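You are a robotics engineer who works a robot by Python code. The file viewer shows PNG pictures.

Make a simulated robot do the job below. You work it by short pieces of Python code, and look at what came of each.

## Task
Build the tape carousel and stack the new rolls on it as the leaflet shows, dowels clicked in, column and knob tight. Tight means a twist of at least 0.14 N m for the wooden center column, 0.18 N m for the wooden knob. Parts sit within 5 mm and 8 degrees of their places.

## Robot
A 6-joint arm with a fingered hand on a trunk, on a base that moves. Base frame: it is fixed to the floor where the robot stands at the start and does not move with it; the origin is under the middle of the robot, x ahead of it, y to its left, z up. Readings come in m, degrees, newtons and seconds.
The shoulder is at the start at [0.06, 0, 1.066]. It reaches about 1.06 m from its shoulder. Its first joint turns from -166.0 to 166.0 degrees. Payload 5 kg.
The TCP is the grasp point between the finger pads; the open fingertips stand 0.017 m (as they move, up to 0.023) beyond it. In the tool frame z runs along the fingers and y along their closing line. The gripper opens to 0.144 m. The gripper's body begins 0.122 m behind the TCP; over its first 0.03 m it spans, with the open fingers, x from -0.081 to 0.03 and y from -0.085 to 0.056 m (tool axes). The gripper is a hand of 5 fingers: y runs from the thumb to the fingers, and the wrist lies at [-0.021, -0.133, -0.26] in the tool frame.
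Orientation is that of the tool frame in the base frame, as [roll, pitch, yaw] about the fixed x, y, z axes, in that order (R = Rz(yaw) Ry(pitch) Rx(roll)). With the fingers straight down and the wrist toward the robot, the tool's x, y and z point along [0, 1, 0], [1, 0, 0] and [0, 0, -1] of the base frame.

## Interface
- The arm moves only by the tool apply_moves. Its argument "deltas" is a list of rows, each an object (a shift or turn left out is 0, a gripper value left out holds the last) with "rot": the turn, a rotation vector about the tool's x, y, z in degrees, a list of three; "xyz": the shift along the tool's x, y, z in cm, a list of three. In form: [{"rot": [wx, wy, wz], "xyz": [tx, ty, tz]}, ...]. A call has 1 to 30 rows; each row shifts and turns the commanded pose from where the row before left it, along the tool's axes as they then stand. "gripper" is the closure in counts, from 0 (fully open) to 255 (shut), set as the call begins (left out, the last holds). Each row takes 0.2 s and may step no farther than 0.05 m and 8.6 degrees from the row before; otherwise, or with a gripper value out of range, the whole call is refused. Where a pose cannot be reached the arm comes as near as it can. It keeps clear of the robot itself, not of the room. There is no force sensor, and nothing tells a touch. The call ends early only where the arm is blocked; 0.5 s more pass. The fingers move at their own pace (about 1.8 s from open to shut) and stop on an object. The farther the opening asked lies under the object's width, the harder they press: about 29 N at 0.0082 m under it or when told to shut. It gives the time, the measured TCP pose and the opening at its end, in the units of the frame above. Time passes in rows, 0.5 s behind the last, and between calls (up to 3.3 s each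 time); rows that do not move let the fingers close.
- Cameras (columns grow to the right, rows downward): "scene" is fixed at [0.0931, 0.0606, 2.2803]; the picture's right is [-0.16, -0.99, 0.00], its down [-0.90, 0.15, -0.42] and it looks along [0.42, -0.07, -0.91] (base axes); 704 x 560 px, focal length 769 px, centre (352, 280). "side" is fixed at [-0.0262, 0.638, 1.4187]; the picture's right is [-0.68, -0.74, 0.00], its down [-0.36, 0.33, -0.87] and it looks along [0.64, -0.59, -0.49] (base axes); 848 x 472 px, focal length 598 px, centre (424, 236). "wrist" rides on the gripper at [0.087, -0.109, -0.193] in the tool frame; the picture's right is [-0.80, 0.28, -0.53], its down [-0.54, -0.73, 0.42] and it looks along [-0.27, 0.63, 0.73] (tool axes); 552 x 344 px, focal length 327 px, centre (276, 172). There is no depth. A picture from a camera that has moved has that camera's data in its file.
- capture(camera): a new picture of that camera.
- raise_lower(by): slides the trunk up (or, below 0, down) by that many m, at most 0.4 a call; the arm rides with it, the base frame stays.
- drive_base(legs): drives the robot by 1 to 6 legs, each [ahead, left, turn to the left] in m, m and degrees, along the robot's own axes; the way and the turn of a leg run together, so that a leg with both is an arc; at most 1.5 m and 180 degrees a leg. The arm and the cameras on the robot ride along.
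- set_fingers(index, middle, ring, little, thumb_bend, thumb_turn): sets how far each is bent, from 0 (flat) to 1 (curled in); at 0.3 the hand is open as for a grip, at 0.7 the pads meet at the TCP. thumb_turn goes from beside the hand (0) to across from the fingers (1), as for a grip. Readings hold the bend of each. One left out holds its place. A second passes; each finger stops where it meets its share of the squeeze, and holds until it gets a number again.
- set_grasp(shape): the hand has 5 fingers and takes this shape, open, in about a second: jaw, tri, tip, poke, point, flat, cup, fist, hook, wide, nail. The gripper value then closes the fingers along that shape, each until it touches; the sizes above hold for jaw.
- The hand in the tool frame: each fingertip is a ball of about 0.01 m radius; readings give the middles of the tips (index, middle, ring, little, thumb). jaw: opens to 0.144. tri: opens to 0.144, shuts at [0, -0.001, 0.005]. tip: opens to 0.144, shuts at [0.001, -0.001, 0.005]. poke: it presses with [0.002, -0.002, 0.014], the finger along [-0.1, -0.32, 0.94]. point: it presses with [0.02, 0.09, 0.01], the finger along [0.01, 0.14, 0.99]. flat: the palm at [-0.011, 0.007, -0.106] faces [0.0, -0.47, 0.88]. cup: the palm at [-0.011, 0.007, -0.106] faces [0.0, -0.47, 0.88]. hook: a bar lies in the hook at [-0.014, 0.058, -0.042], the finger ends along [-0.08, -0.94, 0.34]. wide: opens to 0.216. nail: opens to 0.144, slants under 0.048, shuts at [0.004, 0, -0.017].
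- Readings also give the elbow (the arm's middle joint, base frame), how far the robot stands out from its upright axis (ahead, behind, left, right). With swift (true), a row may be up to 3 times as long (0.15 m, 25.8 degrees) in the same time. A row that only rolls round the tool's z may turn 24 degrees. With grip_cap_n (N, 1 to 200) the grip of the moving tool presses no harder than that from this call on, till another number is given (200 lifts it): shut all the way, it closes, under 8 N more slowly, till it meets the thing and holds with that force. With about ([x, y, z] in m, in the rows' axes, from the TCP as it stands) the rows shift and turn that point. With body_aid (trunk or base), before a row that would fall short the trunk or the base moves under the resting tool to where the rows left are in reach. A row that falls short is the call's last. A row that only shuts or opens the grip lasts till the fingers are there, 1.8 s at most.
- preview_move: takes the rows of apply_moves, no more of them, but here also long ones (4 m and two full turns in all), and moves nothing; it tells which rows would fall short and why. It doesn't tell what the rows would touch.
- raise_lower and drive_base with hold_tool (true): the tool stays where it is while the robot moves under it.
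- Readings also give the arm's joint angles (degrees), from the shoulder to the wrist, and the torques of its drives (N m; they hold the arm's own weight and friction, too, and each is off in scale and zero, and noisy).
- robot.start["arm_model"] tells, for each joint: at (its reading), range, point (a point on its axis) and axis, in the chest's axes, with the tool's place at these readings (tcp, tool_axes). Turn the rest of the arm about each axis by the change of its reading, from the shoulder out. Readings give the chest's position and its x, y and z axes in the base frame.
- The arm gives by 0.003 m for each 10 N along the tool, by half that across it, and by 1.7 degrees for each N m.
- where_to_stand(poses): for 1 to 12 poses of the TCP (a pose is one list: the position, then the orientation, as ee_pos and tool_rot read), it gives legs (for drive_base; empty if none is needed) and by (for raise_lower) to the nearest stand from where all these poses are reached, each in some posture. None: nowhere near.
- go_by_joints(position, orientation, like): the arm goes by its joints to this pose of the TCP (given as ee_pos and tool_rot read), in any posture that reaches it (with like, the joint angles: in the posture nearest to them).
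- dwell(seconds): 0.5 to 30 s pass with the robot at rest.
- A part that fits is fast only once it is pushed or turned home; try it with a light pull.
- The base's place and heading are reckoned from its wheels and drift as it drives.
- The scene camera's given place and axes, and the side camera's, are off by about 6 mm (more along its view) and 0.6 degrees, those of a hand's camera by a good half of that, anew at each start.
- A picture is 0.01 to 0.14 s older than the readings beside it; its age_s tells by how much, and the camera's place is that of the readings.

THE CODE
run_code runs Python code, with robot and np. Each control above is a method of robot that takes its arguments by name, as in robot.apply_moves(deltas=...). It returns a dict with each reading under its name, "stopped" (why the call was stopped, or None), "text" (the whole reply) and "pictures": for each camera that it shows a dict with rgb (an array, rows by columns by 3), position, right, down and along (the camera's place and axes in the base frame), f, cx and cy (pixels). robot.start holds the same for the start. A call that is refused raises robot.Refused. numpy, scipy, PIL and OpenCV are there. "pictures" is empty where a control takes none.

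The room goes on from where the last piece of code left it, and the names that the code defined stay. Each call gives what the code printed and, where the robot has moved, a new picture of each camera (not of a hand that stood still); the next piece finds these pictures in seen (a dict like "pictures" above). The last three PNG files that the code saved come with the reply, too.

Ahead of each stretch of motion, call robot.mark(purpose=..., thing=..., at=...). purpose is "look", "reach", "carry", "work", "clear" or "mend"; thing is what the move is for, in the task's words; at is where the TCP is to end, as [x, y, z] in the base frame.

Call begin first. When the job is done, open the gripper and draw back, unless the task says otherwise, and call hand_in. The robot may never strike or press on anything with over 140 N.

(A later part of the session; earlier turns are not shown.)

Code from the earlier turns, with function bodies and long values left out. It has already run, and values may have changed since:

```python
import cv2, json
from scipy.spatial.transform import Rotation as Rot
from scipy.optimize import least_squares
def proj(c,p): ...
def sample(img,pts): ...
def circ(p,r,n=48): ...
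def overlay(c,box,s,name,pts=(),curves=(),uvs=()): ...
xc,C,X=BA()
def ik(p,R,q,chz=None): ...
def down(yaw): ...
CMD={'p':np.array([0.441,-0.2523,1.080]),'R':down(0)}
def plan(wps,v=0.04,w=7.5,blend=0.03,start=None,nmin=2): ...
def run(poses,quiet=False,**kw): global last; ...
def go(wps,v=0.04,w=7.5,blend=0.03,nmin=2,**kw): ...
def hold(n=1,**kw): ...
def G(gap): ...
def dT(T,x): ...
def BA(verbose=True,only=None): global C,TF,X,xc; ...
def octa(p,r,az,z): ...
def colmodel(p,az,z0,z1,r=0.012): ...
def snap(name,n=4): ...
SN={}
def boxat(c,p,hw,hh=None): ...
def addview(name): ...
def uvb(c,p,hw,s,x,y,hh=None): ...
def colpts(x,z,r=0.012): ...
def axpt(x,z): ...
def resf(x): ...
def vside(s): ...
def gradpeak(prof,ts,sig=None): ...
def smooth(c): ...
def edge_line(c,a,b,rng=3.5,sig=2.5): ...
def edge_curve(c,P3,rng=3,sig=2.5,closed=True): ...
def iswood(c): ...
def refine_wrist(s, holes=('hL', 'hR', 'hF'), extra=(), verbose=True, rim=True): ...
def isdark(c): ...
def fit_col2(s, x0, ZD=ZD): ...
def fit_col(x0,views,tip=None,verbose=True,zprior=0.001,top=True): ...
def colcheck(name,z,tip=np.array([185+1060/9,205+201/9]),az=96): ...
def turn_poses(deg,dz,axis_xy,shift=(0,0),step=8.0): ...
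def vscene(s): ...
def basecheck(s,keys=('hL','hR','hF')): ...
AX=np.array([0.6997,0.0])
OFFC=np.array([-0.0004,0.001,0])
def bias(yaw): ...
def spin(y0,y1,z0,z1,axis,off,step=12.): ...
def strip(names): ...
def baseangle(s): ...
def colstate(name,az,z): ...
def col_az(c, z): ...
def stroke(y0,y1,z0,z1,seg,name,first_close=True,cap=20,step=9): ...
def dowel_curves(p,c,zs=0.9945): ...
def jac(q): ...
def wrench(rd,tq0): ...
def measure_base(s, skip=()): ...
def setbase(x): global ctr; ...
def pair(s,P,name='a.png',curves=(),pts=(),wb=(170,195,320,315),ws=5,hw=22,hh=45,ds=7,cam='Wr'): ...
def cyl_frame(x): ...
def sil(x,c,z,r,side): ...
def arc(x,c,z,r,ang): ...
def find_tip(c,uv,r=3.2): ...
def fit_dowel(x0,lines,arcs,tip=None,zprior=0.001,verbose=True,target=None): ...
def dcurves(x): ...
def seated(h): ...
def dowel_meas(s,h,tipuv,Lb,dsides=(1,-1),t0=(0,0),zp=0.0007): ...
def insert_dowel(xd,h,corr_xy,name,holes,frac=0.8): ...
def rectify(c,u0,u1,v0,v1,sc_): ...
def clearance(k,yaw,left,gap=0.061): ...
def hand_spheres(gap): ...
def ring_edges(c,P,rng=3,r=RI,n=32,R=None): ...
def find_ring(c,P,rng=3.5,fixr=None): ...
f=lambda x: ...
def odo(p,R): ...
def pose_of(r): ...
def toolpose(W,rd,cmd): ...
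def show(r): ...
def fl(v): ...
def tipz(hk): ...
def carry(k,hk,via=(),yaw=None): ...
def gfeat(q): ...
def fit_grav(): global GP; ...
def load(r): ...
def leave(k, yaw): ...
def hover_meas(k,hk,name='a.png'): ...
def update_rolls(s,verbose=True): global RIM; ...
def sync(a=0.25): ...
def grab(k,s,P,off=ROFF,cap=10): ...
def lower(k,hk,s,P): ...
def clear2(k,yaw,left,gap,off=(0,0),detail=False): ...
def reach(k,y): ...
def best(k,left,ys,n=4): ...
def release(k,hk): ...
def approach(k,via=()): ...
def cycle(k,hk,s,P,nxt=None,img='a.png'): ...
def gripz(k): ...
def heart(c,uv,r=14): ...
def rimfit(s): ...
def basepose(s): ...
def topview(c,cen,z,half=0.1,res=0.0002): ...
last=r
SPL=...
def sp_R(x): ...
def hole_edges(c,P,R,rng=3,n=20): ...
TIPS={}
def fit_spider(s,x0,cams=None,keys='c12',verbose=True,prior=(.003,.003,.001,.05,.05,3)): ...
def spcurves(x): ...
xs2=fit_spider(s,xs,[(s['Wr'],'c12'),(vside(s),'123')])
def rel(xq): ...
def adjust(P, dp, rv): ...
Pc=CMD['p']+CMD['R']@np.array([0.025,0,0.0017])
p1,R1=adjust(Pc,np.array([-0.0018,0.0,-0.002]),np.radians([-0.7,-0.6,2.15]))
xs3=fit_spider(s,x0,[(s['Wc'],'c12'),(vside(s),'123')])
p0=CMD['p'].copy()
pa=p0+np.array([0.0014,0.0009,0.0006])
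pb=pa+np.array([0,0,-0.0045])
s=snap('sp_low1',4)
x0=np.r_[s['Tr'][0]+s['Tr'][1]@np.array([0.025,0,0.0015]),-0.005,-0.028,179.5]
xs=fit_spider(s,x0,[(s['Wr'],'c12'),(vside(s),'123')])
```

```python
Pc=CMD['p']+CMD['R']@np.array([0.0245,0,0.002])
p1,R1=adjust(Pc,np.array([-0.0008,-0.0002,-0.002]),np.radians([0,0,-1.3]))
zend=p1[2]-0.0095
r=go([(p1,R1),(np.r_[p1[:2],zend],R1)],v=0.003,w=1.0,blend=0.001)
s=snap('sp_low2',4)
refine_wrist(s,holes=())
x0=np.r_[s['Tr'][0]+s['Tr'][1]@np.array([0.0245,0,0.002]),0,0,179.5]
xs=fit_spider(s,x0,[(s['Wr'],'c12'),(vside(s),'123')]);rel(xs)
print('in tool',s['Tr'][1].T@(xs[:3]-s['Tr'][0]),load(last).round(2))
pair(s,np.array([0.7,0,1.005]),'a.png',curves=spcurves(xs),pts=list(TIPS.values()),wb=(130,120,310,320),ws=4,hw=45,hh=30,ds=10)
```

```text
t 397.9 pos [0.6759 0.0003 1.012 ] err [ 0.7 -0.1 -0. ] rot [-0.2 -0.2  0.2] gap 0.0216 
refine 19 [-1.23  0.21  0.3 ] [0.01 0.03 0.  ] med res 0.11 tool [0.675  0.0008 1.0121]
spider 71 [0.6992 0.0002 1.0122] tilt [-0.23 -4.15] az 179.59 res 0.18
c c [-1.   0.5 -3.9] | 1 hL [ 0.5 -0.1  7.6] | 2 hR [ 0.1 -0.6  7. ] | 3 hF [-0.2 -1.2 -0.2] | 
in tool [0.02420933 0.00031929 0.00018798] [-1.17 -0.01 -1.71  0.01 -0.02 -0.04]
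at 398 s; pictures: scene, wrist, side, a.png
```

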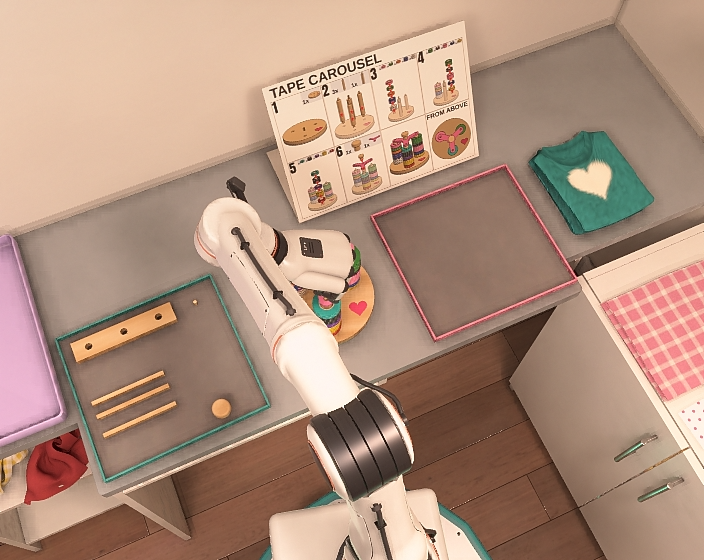

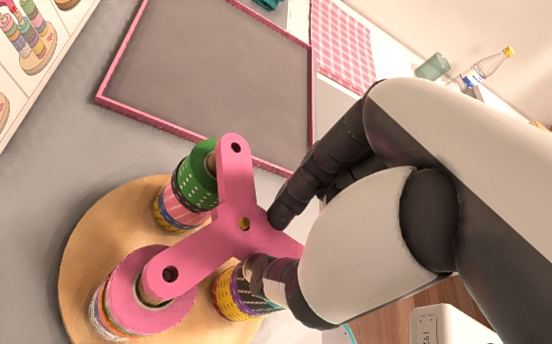

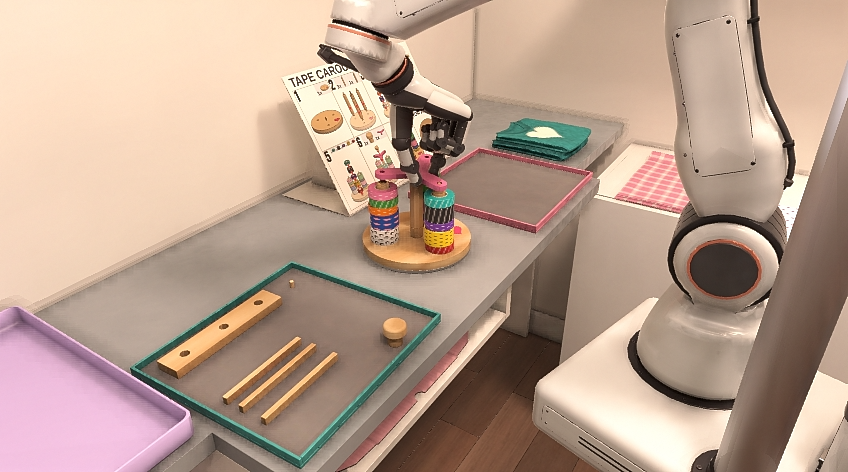

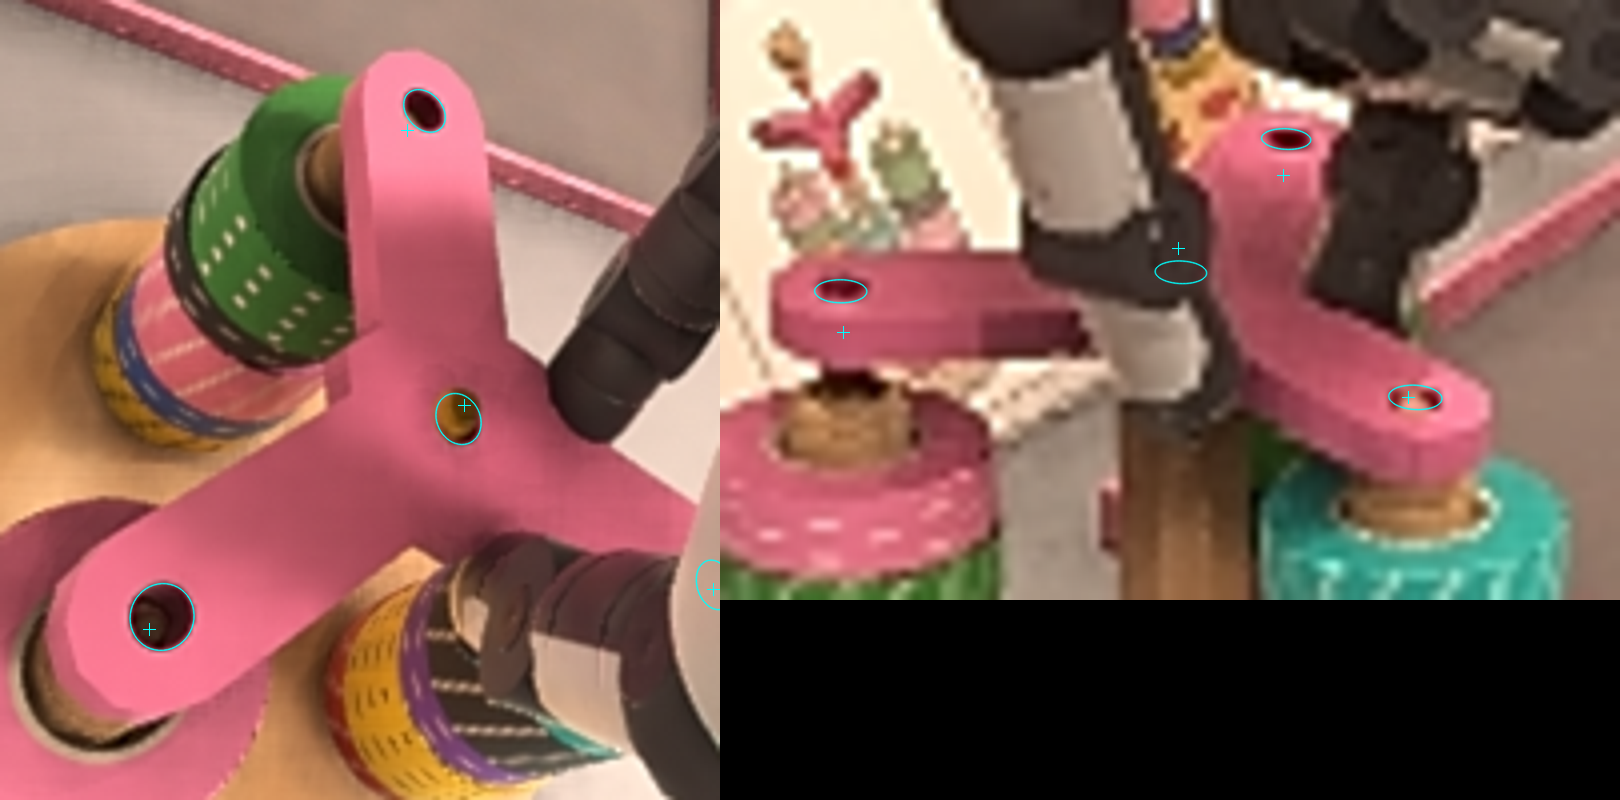

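```python
p0=CMD['p'].copy()
pa=p0+np.array([0.0009,0.0001,-0.0005])
r=run([(pa,CMD['R']),(pa+[0,0,-0.0012],CMD['R']),(pa+[0,0,-0.0027],CMD['R']),(pa+[0,0,-0.0042],CMD['R']),(pa+[0,0,-0.005],CMD['R'])])
s=snap('sp_low3',4)
refine_wrist(s,holes=())
x0=np.r_[s['Tr'][0]+s['Tr'][1]@np.array([0.0245,0,0.0012]),0,-0.02,179.5]
xs=fit_spider(s,x0,[(s['Wr'],'c12'),(vside(s),'123')]);rel(xs)
print('in tool',s['Tr'][1].T@(xs[:3]-s['Tr'][0]),load(last).round(2))
pair(s,np.array([0.7,0,1.005]),'a.png',curves=spcurves(xs),pts=list(TIPS.values()),wb=(130,120,310,320),ws=4,hw=45,hh=30,ds=10)
```

```text
t 399.1 pos [0.6772 0.0003 1.0074] err [ 1.1 -0.1  0.9] rot [-0.3 -0.2  0.1] gap 0.0212 
refine 17 [-1.56  0.66 -0.08] [0.04 0.04 0.  ] med res 0.06 tool [0.6753 0.0006 1.0071]
spider 56 [0.6997 0.0007 1.0063] tilt [ 0.11 -1.34] az 179.54 res 0.12
c c [-0.4  0.9 -9.8] | 1 hL [1.2 0.4 0.5] | 2 hR [ 0.7 -0.1 -0.7] | 3 hF [ 0.2 -0.7 -3.2] | 
in tool [ 0.0243893  -0.00041908  0.00109395] [ 0.81 -1.08 -2.88  0.04  0.02 -0.02]
at 399 s; pictures: scene, wrist, side, a.png
```

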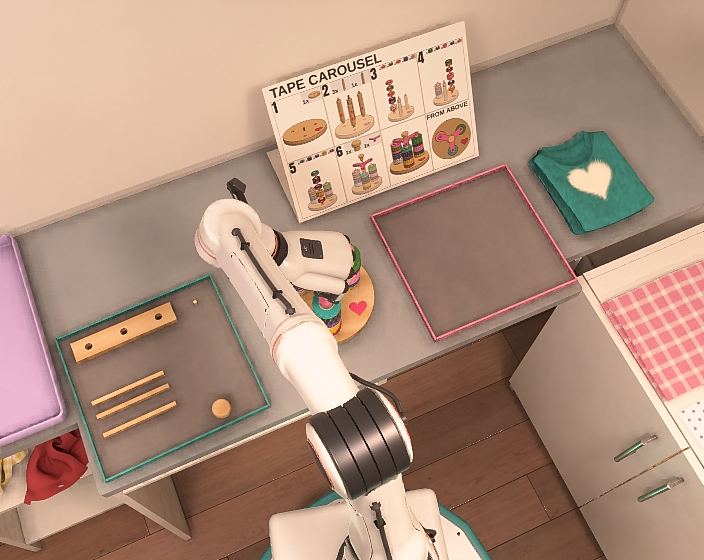

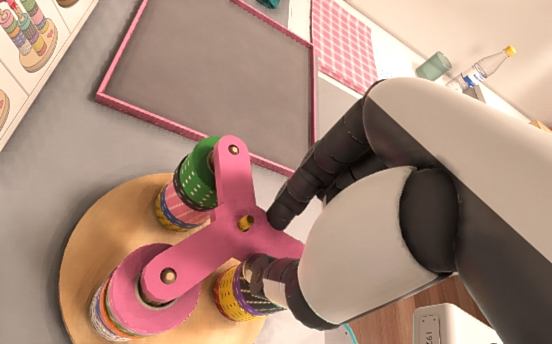

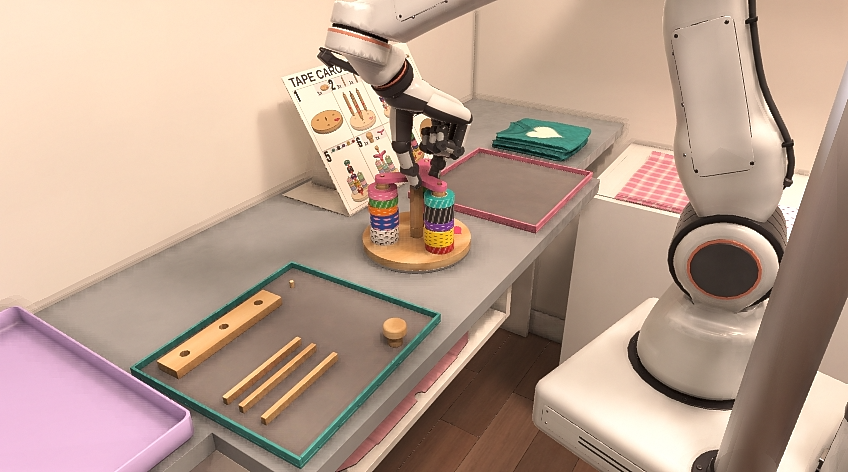

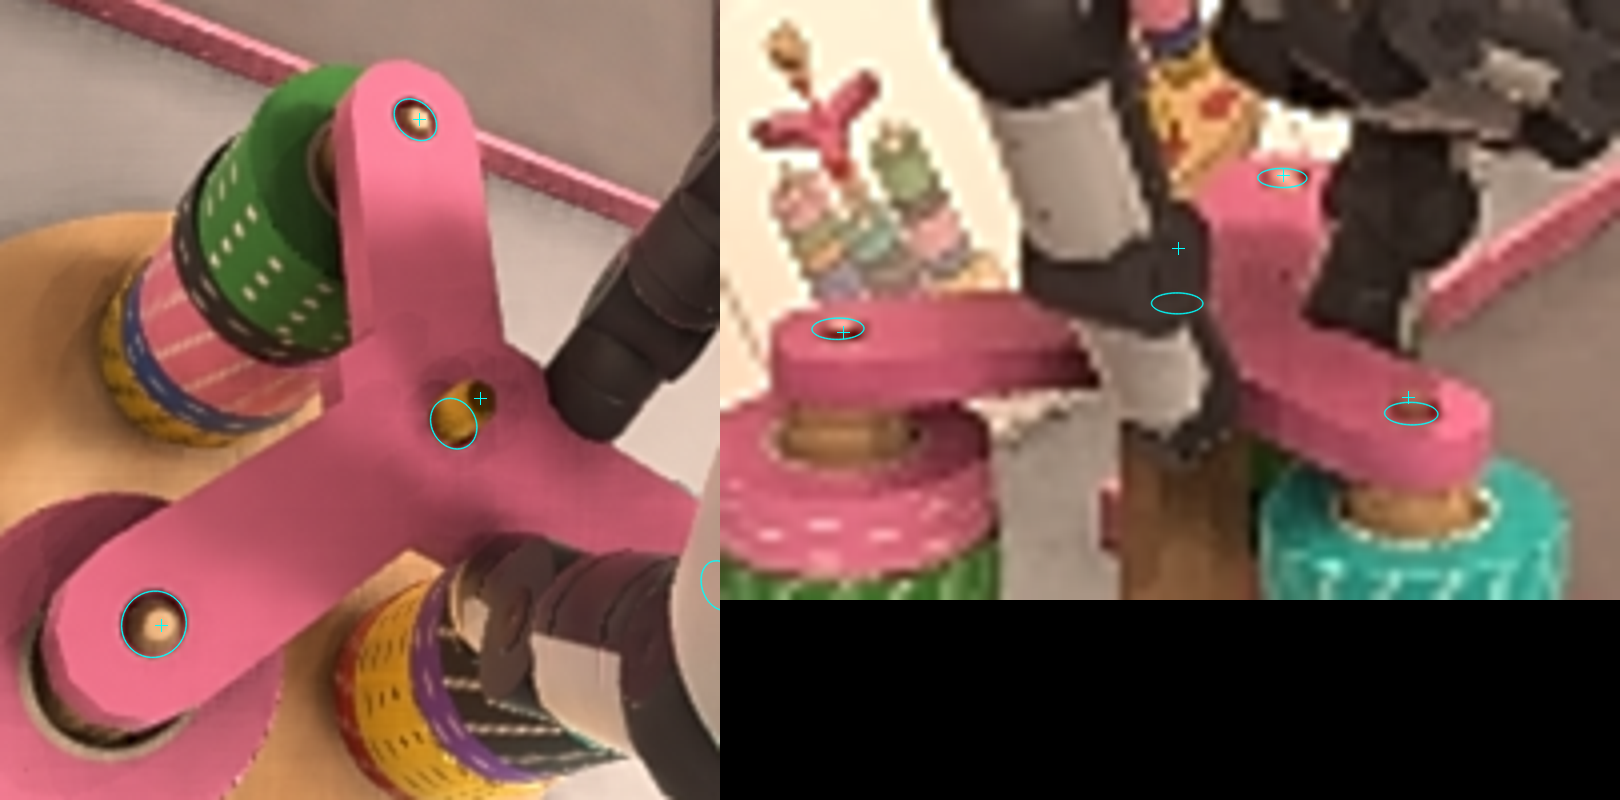

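```python
print(OFFC, X['knob'], AX)
print([ (j.get('range'), j.get('at')) for j in robot.start['arm_model']['joints']] if 'joints' in robot.start['arm_model'] else robot.start['arm_model'])
q=last['joint angles']
qq=list(q)
for yw in range(-150,151,15):
    pass
def sweep(p,ys,q):
    for yw in ys:
        q,e=ik(np.array(p),down(yw),q);print(yw,np.round(q,1),round(e,5))
    return q
sweep((0.7,0,1.04),range(-90,-151,-15),q)
sweep((0.7,0,1.04),range(-75,151,15),q)
print({k:v for k,v in last.items() if k not in('pictures','text')})
```

```text
[-0.0004  0.001   0.    ] [0.5032387  0.21656718 0.89765224] [0.6997 0.    ]
{'at': [47.83, -11.99, 0.0, 118.61, 18.07, 60.81, -80.62], 'range': [[-164.0, 164.0], [-84.0, 118.0], [0.0, 0.0], [2.0, 147.0], [-164.0, 164.0], [-164.0, 164.0], [-172.0, 172.0]], 'point': [[0.0598, 0.0001, -0.1714], [0.0597, 0.0002, 0.0003], [0.0449, 0.0165, 0.1041], [0.036, 0.0263, 0.3544], [0.128, -0.0753, 0.3544], [0.3075, -0.2734, 0.2746], [0.3496, -0.2735, 0.2187]], 'axis': [[0.0003, -0.0001, -1.0], [0.7412, 0.6713, 0.0001], [0.0, 0.0, 0.0], [0.7412, 0.6713, 0.0001], [0.6433, -0.7102, -0.2859], [0.9834, 0.1405, 0.1145], [0.6017, -0.0007, -0.7988]], 'slides': [False, False, False, False, False, False, False], 'tcp': [0.4407, -0.2523, 0.0144], 'tool_axes': [[0.0007, 1.0, -0.0004], [1.0, -0.0007, -0.0002], [-0.0002, -0.0004, -1.0]]}
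-90 [-18.3  13.7   0.   96.  -66.8 102.3  84.2] 0.0
-105 [-17.2  19.    0.   88.7 -68.6 114.6  88.3] 0.0
-120 [-15.5  24.1   0.   81.6 -70.3 126.6  91.6] 0.0
-135 [-13.2  28.6   0.   75.  -72.2 138.3  94.7] 0.0
-150 [-10.5  32.3   0.   69.4 -73.8 149.2  98. ] 0.0
-75 [-18.4   8.2   0.  102.9 -64.8  89.7  79.2] 0.0
-60 [-17.4   2.9   0.  109.2 -62.   76.8  72.4] 0.0
-45 [-15.   -1.9   0.  114.4 -57.2  63.6  63. ] 0.0
-30 [-11.3  -5.6   0.  118.3 -48.6  50.7  48.9] 0.0
-15 [ -6.6  -7.8   0.  120.5 -33.3  40.   26.5] 0.0
0 [ -1.3  -8.    0.  120.7 -10.5  35.2  -6.6] 0.0
15 [  3.6  -6.3   0.  119.   10.4  38.8 -42.4] 0.0
30 [  7.6  -2.9   0.  115.5  20.9  48.5 -70.7] 0.0
45 [ 10.3   1.7   0.  110.5  22.8  60.5 -92. ] 0.0
60 [  11.6    6.9    0.   104.4   19.9   73.2 -109.3] 0.0
75 [  11.7   12.4    0.    97.6   14.2   85.8 -124.8] 0.0
90 [  10.9   17.8    0.    90.4    6.6   98.3 -139.6] 0.0
105 [   9.3   23.     0.    83.2   -2.6  110.7 -154.8] 0.0
120 [   7.1   27.6    0.    76.5  -13.5  123.  -171. ] 0.0
135 [   4.5   31.5    0.    70.6  -26.3  135.  -188.9] 0.0
150 [   1.6   34.4    0.    66.1  -41.   146.5 -208.7] 0.0
{'stopped': None, 'time_s': 399.1, 'ee_pos': [0.6778, 0.0026, 1.0074], 'tool_rot': [179.0, -0.8, -0.6], 'finger_gap': 0.0212, 'shape': 'tip', 'bend': [0.64, 1.0, 1.0, 1.0, 0.64, 1.0], 'fingertips': [[0.0018, 0.0199, 0.0049], [-0.0125, -0.0032, -0.0835], [-0.0349, -0.0055, -0.0927], [-0.052, -0.0063, -0.0998], [-0.0003, -0.0212, 0.0035]], 'joint angles': [-19.6, 12.0, 0.0, 103.0, -65.7, 97.8, 91.5], 'joint torques': [2.33, -18.51, 1.58, -13.48, -1.61, -0.14, 0.34], 'elbow': [0.2889, 0.0094, 1.4057], "joints allow a turn about the tool's z of": [130.0, -80.0], 'trunk travel left (down, up)': [-0.475, 0.115], 'robot x, y, heading': [0.1209, -0.0312, 0.0], 'stands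 out': [0.659, 0.319, 0.319, 0.319], 'chest position': [0.125, -0.0288, 1.0656], 'chest axes': [[1.0, 0.0033, -0.0006], [-0.0033, 1.0, -0.0008], [0.0006, 0.0008, 1.0]]}
at 399 s; pictures: none, as the robot has not moved
```

```python
XSP_seated=xs.copy()
p0=CMD['p'].copy()
robot.mark(purpose='clear',thing='pink top',at=[float(p0[0]),float(p0[1]),1.06])
r=run([(p0+[0,0,0.0005],CMD['R'])]*2,gripper=G(0.045),quiet=True)
K=X['knob']
ph=np.array([K[0],K[1],0.95])
poses=plan([((p0[0],p0[1],1.065),down(-90)),((0.56,0.14,1.06),down(-50)),((ph[0],ph[1],0.99),down(-25)),(ph,down(-25))],v=0.035,w=7,blend=0.02)
q=last['joint angles']
for p,R in poses[::4]+poses[-1:]:
    q,e=ik(p,R,q);print(p.round(3),np.round(q),round(e,4))
robot.mark(purpose='reach',thing='wooden knob',at=[float(K[0]),float(K[1]),0.895])
r=run(poses)
last=robot.set_grasp(shape='tri')
s=snap('knob_hover',4)
print(last['fingertips'])
overlay(s['Wc'],boxat(s['Wc'],K-[0,0,.012],45,45),9,'a.png',curves=[circ(K,0.017),circ(K-[0,0,.032],0.0105)])
overlay(vside(s),boxat(C['D'],np.array([0.7,0,0.96]),65,65),7,'b.png',curves=spcurves(XSP_seated),pts=[TIPS['c']])
```

```text
[0.676 0.    1.02 ] [-19.  11.   0. 102. -66.  99.  90.] 0.0
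[0.624 0.063 1.063] [-29.  -1.   0. 110. -66.  98.  81.] 0.0
[0.55  0.154 1.048] [-46. -11.   0. 122. -64.  88.  79.] 0.0
[0.503 0.217 0.963] [-56. -10.   0. 134. -63.  68.  87.] 0.0
[0.503 0.217 0.95 ] [-56.  -8.   0. 135. -63.  67.  90.] 0.0
t 404.2 pos [0.5043 0.2169 0.9483] err [ 1.1  0.4 -1.7] rot [-0.2 -0.2  0.1] gap 0.0465 
[[0.0116, 0.0793, 0.0059], [-0.0127, 0.075, 0.0069], [-0.0351, -0.0098, -0.0789], [-0.0523, -0.0112, -0.0883], [-0.0005, -0.0814, 0.0032]]
at 408 s; pictures: scene, wrist, side, a.png, b.png
```

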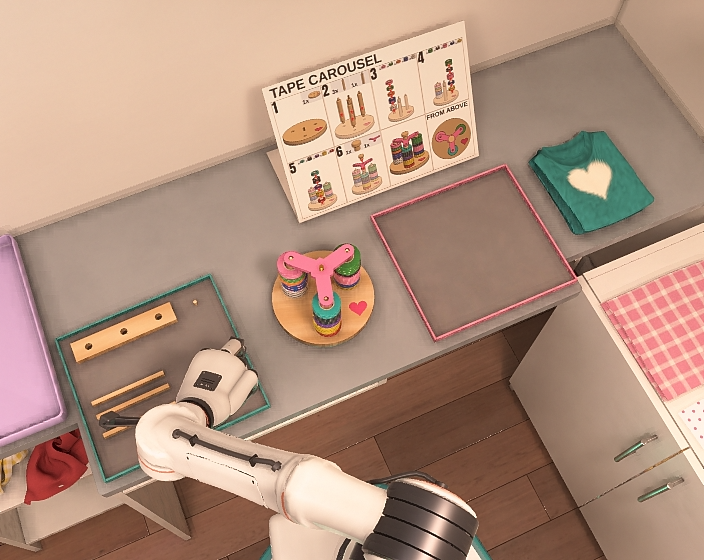

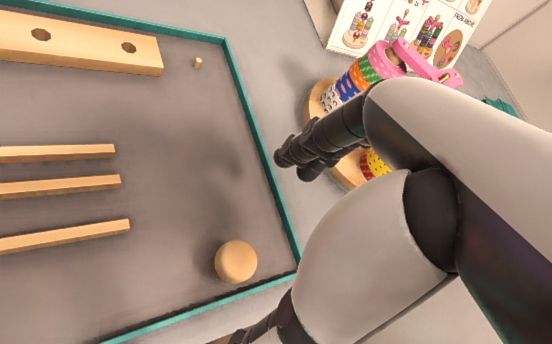

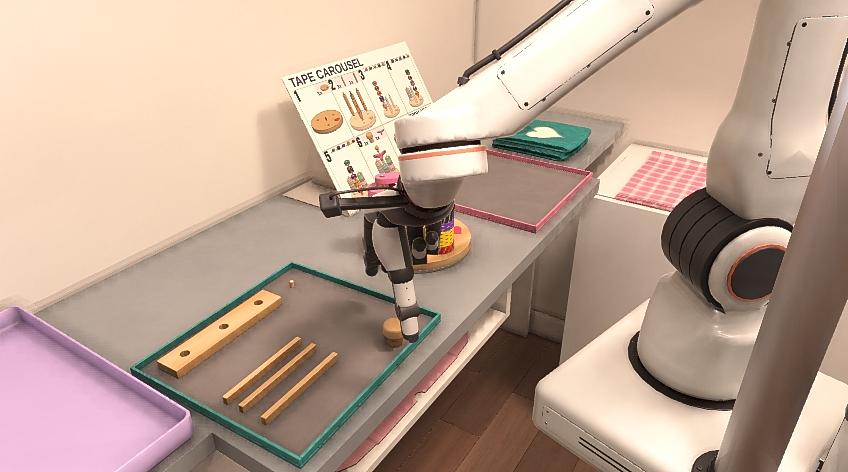

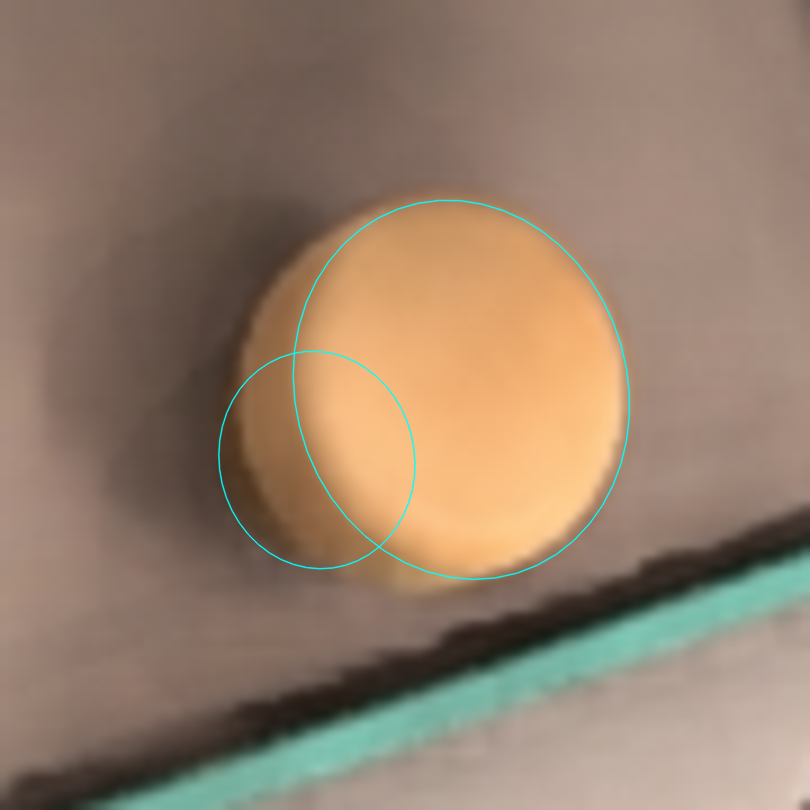

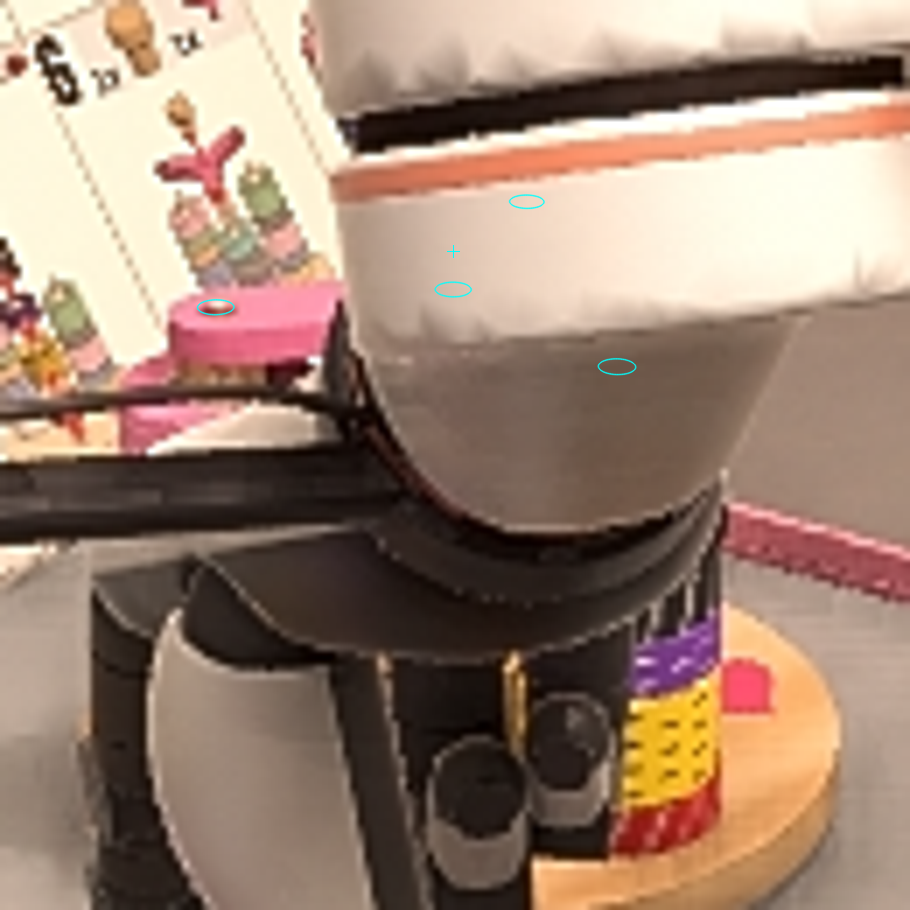

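```python
s0=SN['sp_hold2']
overlay(vside(s0),boxat(C['D'],K-[0,0,.016],22,22),20,'a.png',curves=[circ(K,0.017),circ(K-[0,0,.014],0.017),circ(K-[0,0,.032],0.0105)])
overlay(vside(s0),boxat(C['D'],K-[0,0,.016],22,22),20,'b.png')
```

```text
at 408 s; pictures: a.png, b.png
```

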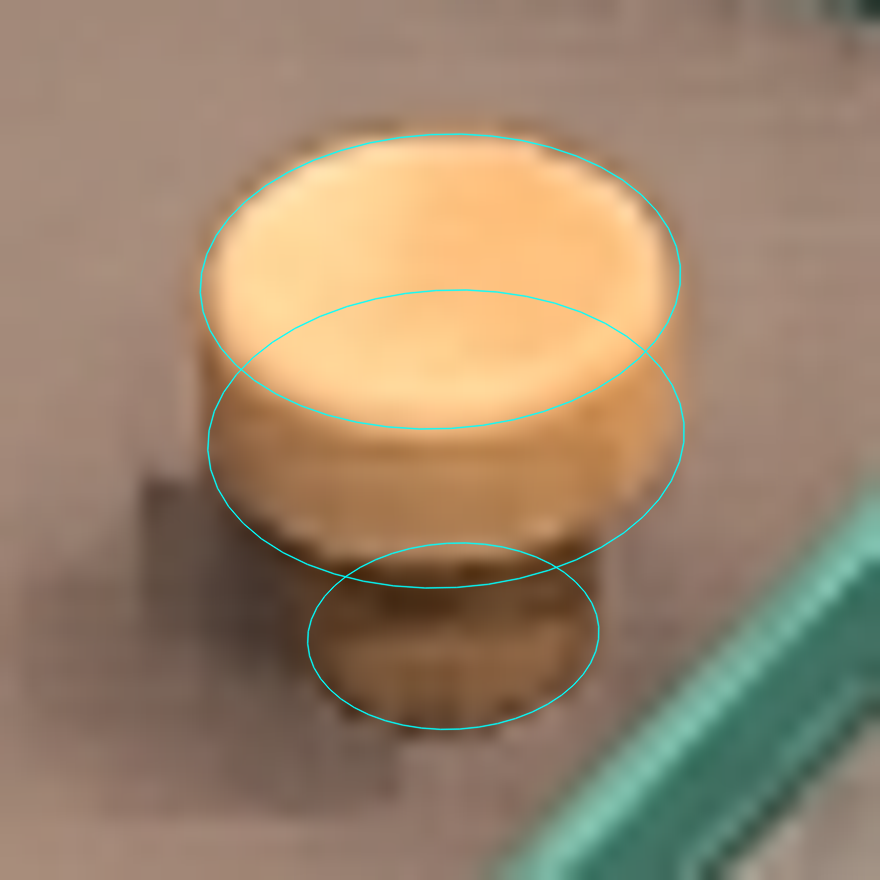

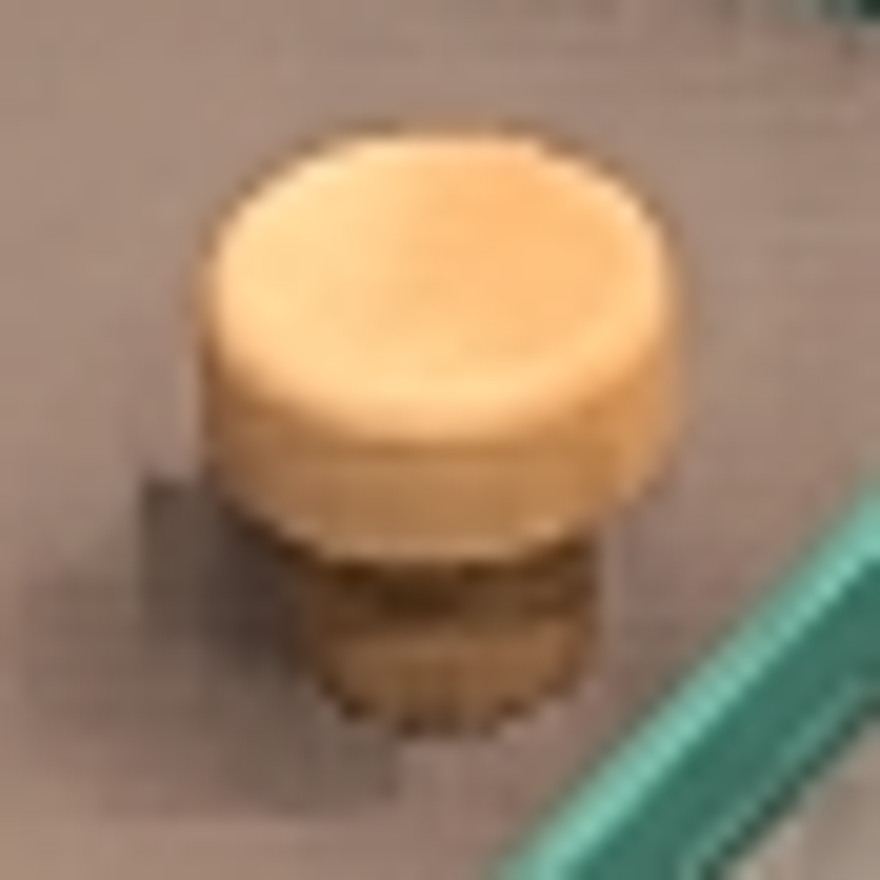

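```python
from scipy.spatial import ConvexHull
def kn_R(x): return Rot.from_rotvec([x[3],x[4],0]).as_matrix()
def kn_rings(x,g):
    Rh,Hh,Rn,Ht=g;R=kn_R(x)
    f=lambda r,z:x[:3]+circ([0,0,z],r,72)@R.T
    return [f(Rh-0.0015,0),f(Rh,-0.002),f(Rh,-Hh+0.001),f(Rh-0.001,-Hh)],[f(Rn,-Hh),f(Rn,-Ht)]
def hull_local(c,x,g,part):
    rings=kn_rings(x,g)[part];P=np.vstack(rings);q=proj(c,P);h=ConvexHull(q).vertices;return P[h],q[h]
def sil_pts(c,x,g,part,step=1.5):
    P,q=hull_local(c,x,g,part);q=np.vstack([q,q[:1]]);d=np.r_[0,np.cumsum(np.linalg.norm(np.diff(q,axis=0),axis=1))]
    t=np.arange(0,d[-1],step);u=np.c_[np.interp(t,d,q[:,0]),np.interp(t,d,q[:,1])]
    tt=np.roll(u,-1,0)-np.roll(u,1,0);tt/=np.linalg.norm(tt,axis=1)[:,None];n=np.c_[tt[:,1],-tt[:,0]]
    if ((u-u.mean(0))*n).sum()<0:n=-n
    return u,n
def inside(c,x,g,part,u):
    P,q=hull_local(c,x,g,part);return np.array([cv2.pointPolygonTest(q.astype(np.float32),(float(a),float(b)),True) for a,b in u])
def kn_edges(c,x,g,part,rng=2.5,ok=None):
    u,n=sil_pts(c,x,g,part);im=smooth(c);ts=np.arange(-rng,rng+.01,0.125);out=[]
    d=inside(c,x,g,1-part,u)
    for i in range(len(u)):
        if d[i]>-1.0:continue
        t=np.array([-n[i,1],n[i,0]]);prof=np.mean([sample(im,u[i]+k*t+ts[:,None]*n[i]) for k in(-.7,0,.7)],0);o,gr=gradpeak(prof,ts,2.5)
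        a,b=prof[0],prof[-1]
        wood=a[0]>1.15*a[1] and a[1]>1.15*a[2]
        if wood and gr>5 and abs(o)<rng-0.3 and (ok is None or ok(u[i],a,b)):out.append((u[i]+o*n[i],n[i]))
    return out
def support(c,x,g,part,N):
    q=proj(c,np.vstack(kn_rings(x,g)[part]));return (N@q.T).max(1)
def fit_knob(cams,x0,g0,freeg=False,prior=(.003,.003,.002,.05,.05),verbose=True):
    x=np.array(x0,float);g=np.array(g0,float)
    for it in range(3):
        E=[]
        for c,parts,ok in cams:
            for p in parts:
                e=kn_edges(c,x,g,p,rng=3.5 if (it==0 and c['f']<400) else 2.2,ok=ok)
                if e:E.append((c,p,np.array([a for a,b in e]),np.array([b for a,b in e])))
        def f(y):
            gg=y[5:] if freeg else g
            return np.r_[np.concatenate([(support(c,y[:5],gg,p,N)-(U*N).sum(1))/.3 for c,p,U,N in E]),(y[:5]-x0)/np.array(prior),(y[5:]-g0)/.001]
        o=least_squares(f,np.r_[x,g],loss='soft_l1',x_scale=[.001]*3+[.02,.02]+[.001]*4);x=o.x[:5];g=o.x[5:] if freeg else g
    if verbose:print('knob',[(len(e[2])) for e in E],x[:3].round(4),'tilt',np.degrees(x[3:]).round(1),g.round(4),'res',np.median(np.abs(o.fun[:-9]*.3)).round(2),'bottom',(x[:3]+kn_R(x)@[0,0,-g[3]]).round(4))
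    return x,g,E
def kncurves(c,x,g): return [hull_local(c,x,g,0)[0],hull_local(c,x,g,1)[0]]
g0=np.array([0.0172,0.012,0.0105,0.0322])
xk,gk,E=fit_knob([(s['Wc'],[0],None),(vside(s0),[0,1],None),(vscene(s0),[0],None)],np.r_[K,0,0],g0,freeg=True,prior=(.003,.003,.002,.001,.001))
xk2,_,_=fit_knob([(s['Wc'],[0],None)],xk,gk,prior=(.003,.003,.0003,.001,.001))
overlay(s['Wc'],boxat(s['Wc'],K-[0,0,.012],35,35),9,'a.png',curves=kncurves(s['Wc'],xk,gk))
print(s['T'][0],CMD['p'])
```

```text
knob [71, 38, 19, 33] [0.5039 0.2168 0.8987] tilt [-0.  0.] [0.0168 0.014  0.0109 0.0338] res 0.19 bottom [0.5039 0.2167 0.8649]
knob [71] [0.504  0.2167 0.8989] tilt [-0. -0.] [0.0168 0.014  0.0109 0.0338] res 0.17 bottom [0.504  0.2167 0.8651]
[0.50466469 0.21673882 0.94895756] [0.5032387  0.21656718 0.95      ]
at 408 s; pictures: a.png
```

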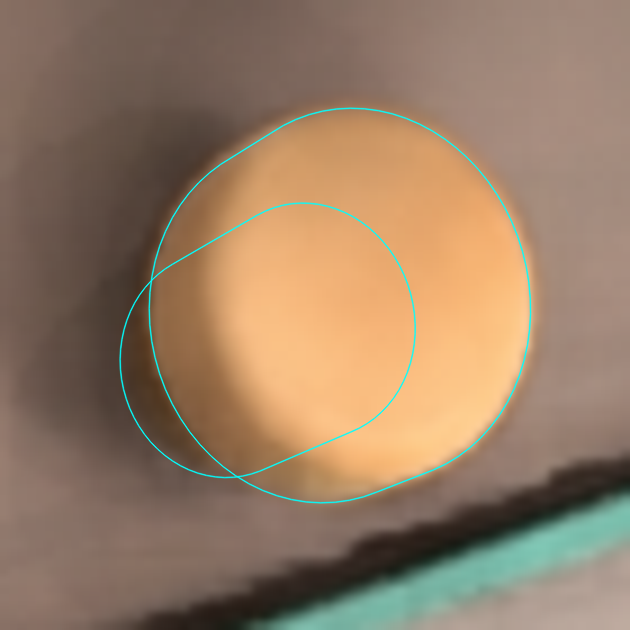

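```python
sync()
Rk=down(-25)
pg=np.array([0.5040,0.2167,0.8968])-Rk@OFFC+np.array([-0.0006,0,0.0003])
robot.mark(purpose='reach',thing='wooden knob',at=[float(v) for v in pg])
r=go([(pg,Rk)],v=0.01,w=3,gripper=G(0.05))
s=snap('knob_pre',3)
xk3,_,_=fit_knob([(s['Wc'],[0],None)],xk,gk,prior=(.003,.003,.0005,.001,.001))
print('knob top in tool',s['T'][1].T@(xk3[:3]-s['T'][0]), last['fingertips'])
overlay(s['Wc'],(190,150,350,310),5,'a.png',curves=kncurves(s['Wc'],xk3,gk))
```

```text
t 410.1 pos [0.502  0.2189 0.8959] err [-0.6  1.4 -1.2] rot [-0.1 -0.3  0. ] gap 0.0495 
knob [79] [0.504  0.218  0.8993] tilt [-0.  0.] [0.0168 0.014  0.0109 0.0338] res 0.18 bottom [0.504  0.218  0.8654]
knob top in tool [ 0.00011758  0.00200105 -0.00292639] [[0.0119, 0.0324, 0.0053], [-0.0124, 0.033, 0.0051], [-0.035, -0.0103, -0.0798], [-0.0507, -0.011, -0.089], [-0.0008, -0.0338, 0.0031]]
at 410 s; pictures: scene, wrist, side, a.png
```

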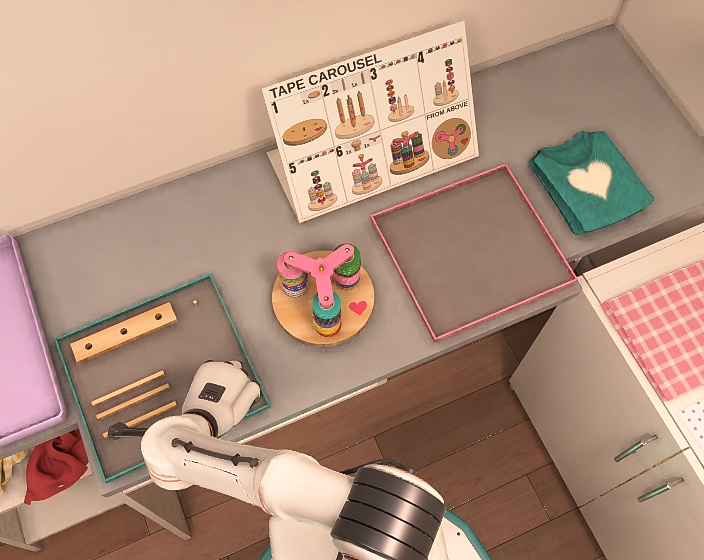

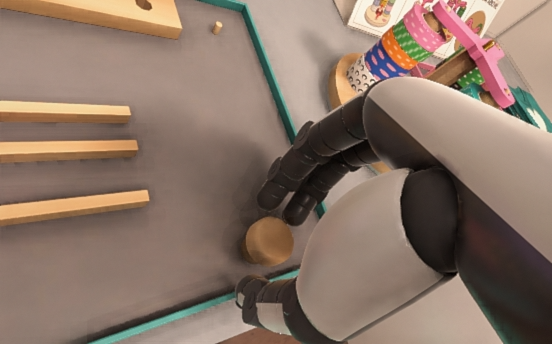

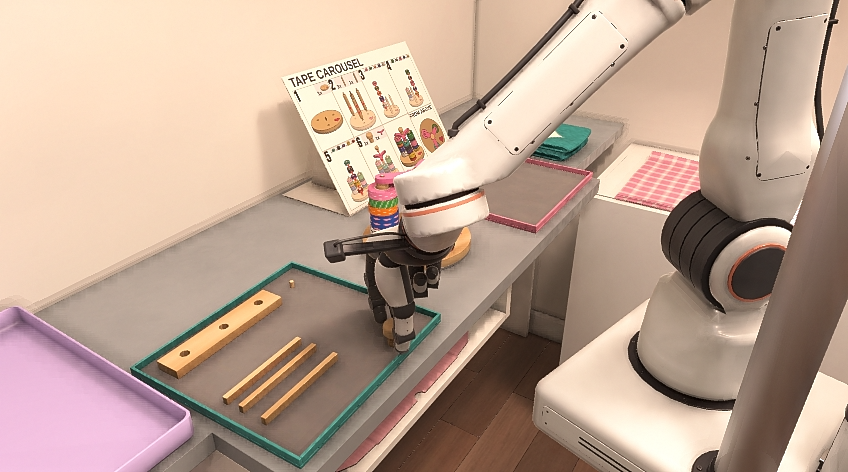

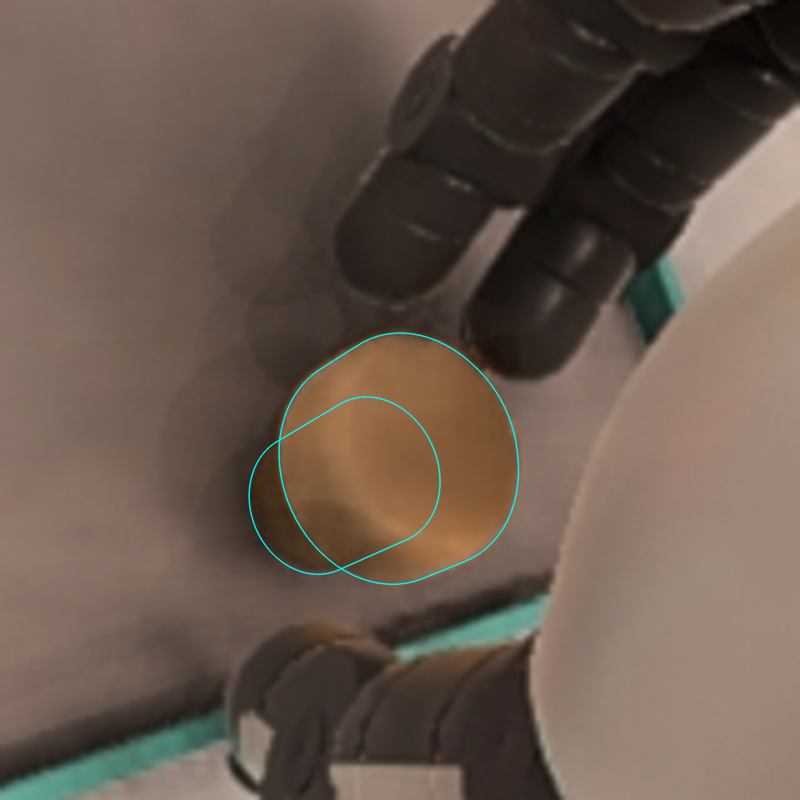

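```python
p1=CMD['p']+CMD['R']@np.array([0.0004,0.0009,0])
r=run([(p1,CMD['R'])],gripper=255,grip_cap_n=16)
r=hold(1)
print(last['fingertips'],load(last).round(2))
robot.mark(purpose='carry',thing='wooden knob',at=[0.6997,0.0,1.045])
r=go([(p1+[0,0,0.025],CMD['R'])],v=0.008)
s=snap('knob_lift',4)
print(last['fingertips'],load(last).round(2))
x0=np.r_[s['T'][0]+s['T'][1]@np.array([-0.0003,0.001,-0.003]),0,0]
xk4,_,E=fit_knob([(s['Wc'],[0,1],None)],x0,gk,prior=(.002,.002,.001,.05,.05))
print('knob top in tool',s['T'][1].T@(xk4[:3]-s['T'][0]))
pair(s,xk4[:3]-[0,0,.02],'a.png',curves=kncurves(s['Wc'],xk4,gk),wb=(210,180,330,300),ws=6,hw=25,hh=30,ds=12)
```

```text
t 411.8 pos [0.503  0.2171 0.8967] err [-0.6 -0.3 -0.4] rot [-0.1 -0.3  0. ] gap 0.0249 
t 412.3 pos [0.503  0.2171 0.8967] err [-0.6 -0.3 -0.4] rot [-0.1 -0.3  0. ] gap 0.0252 
[[0.0121, 0.0214, 0.0059], [-0.0119, 0.0214, 0.0046], [-0.0343, -0.0087, -0.0909], [-0.0517, -0.0083, -0.0978], [0.0003, -0.0236, 0.0042]] [ 0.83  0.27 -0.22 -0.02  0.04 -0.05]
t 413.6 pos [0.5034 0.219  0.9223] err [-0.2  1.6  0.2] rot [-0.1 -0.3  0. ] gap 0.0243 
[[0.0121, 0.0214, 0.0059], [-0.0132, 0.0219, 0.0052], [-0.0345, -0.0066, -0.0929], [-0.0533, -0.0085, -0.1004], [0.0003, -0.0236, 0.0042]] [ 1.03 -0.46 -0.67  0.01  0.09 -0.05]
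knob [73, 22] [0.5043 0.2171 0.9221] tilt [-0.2  1.2] [0.0168 0.014  0.0109 0.0338] res 0.23 bottom [0.5036 0.2169 0.8883]
knob top in tool [-0.00112363  0.00178948  0.00003159]
at 414 s; pictures: scene, wrist, side, a.png
```

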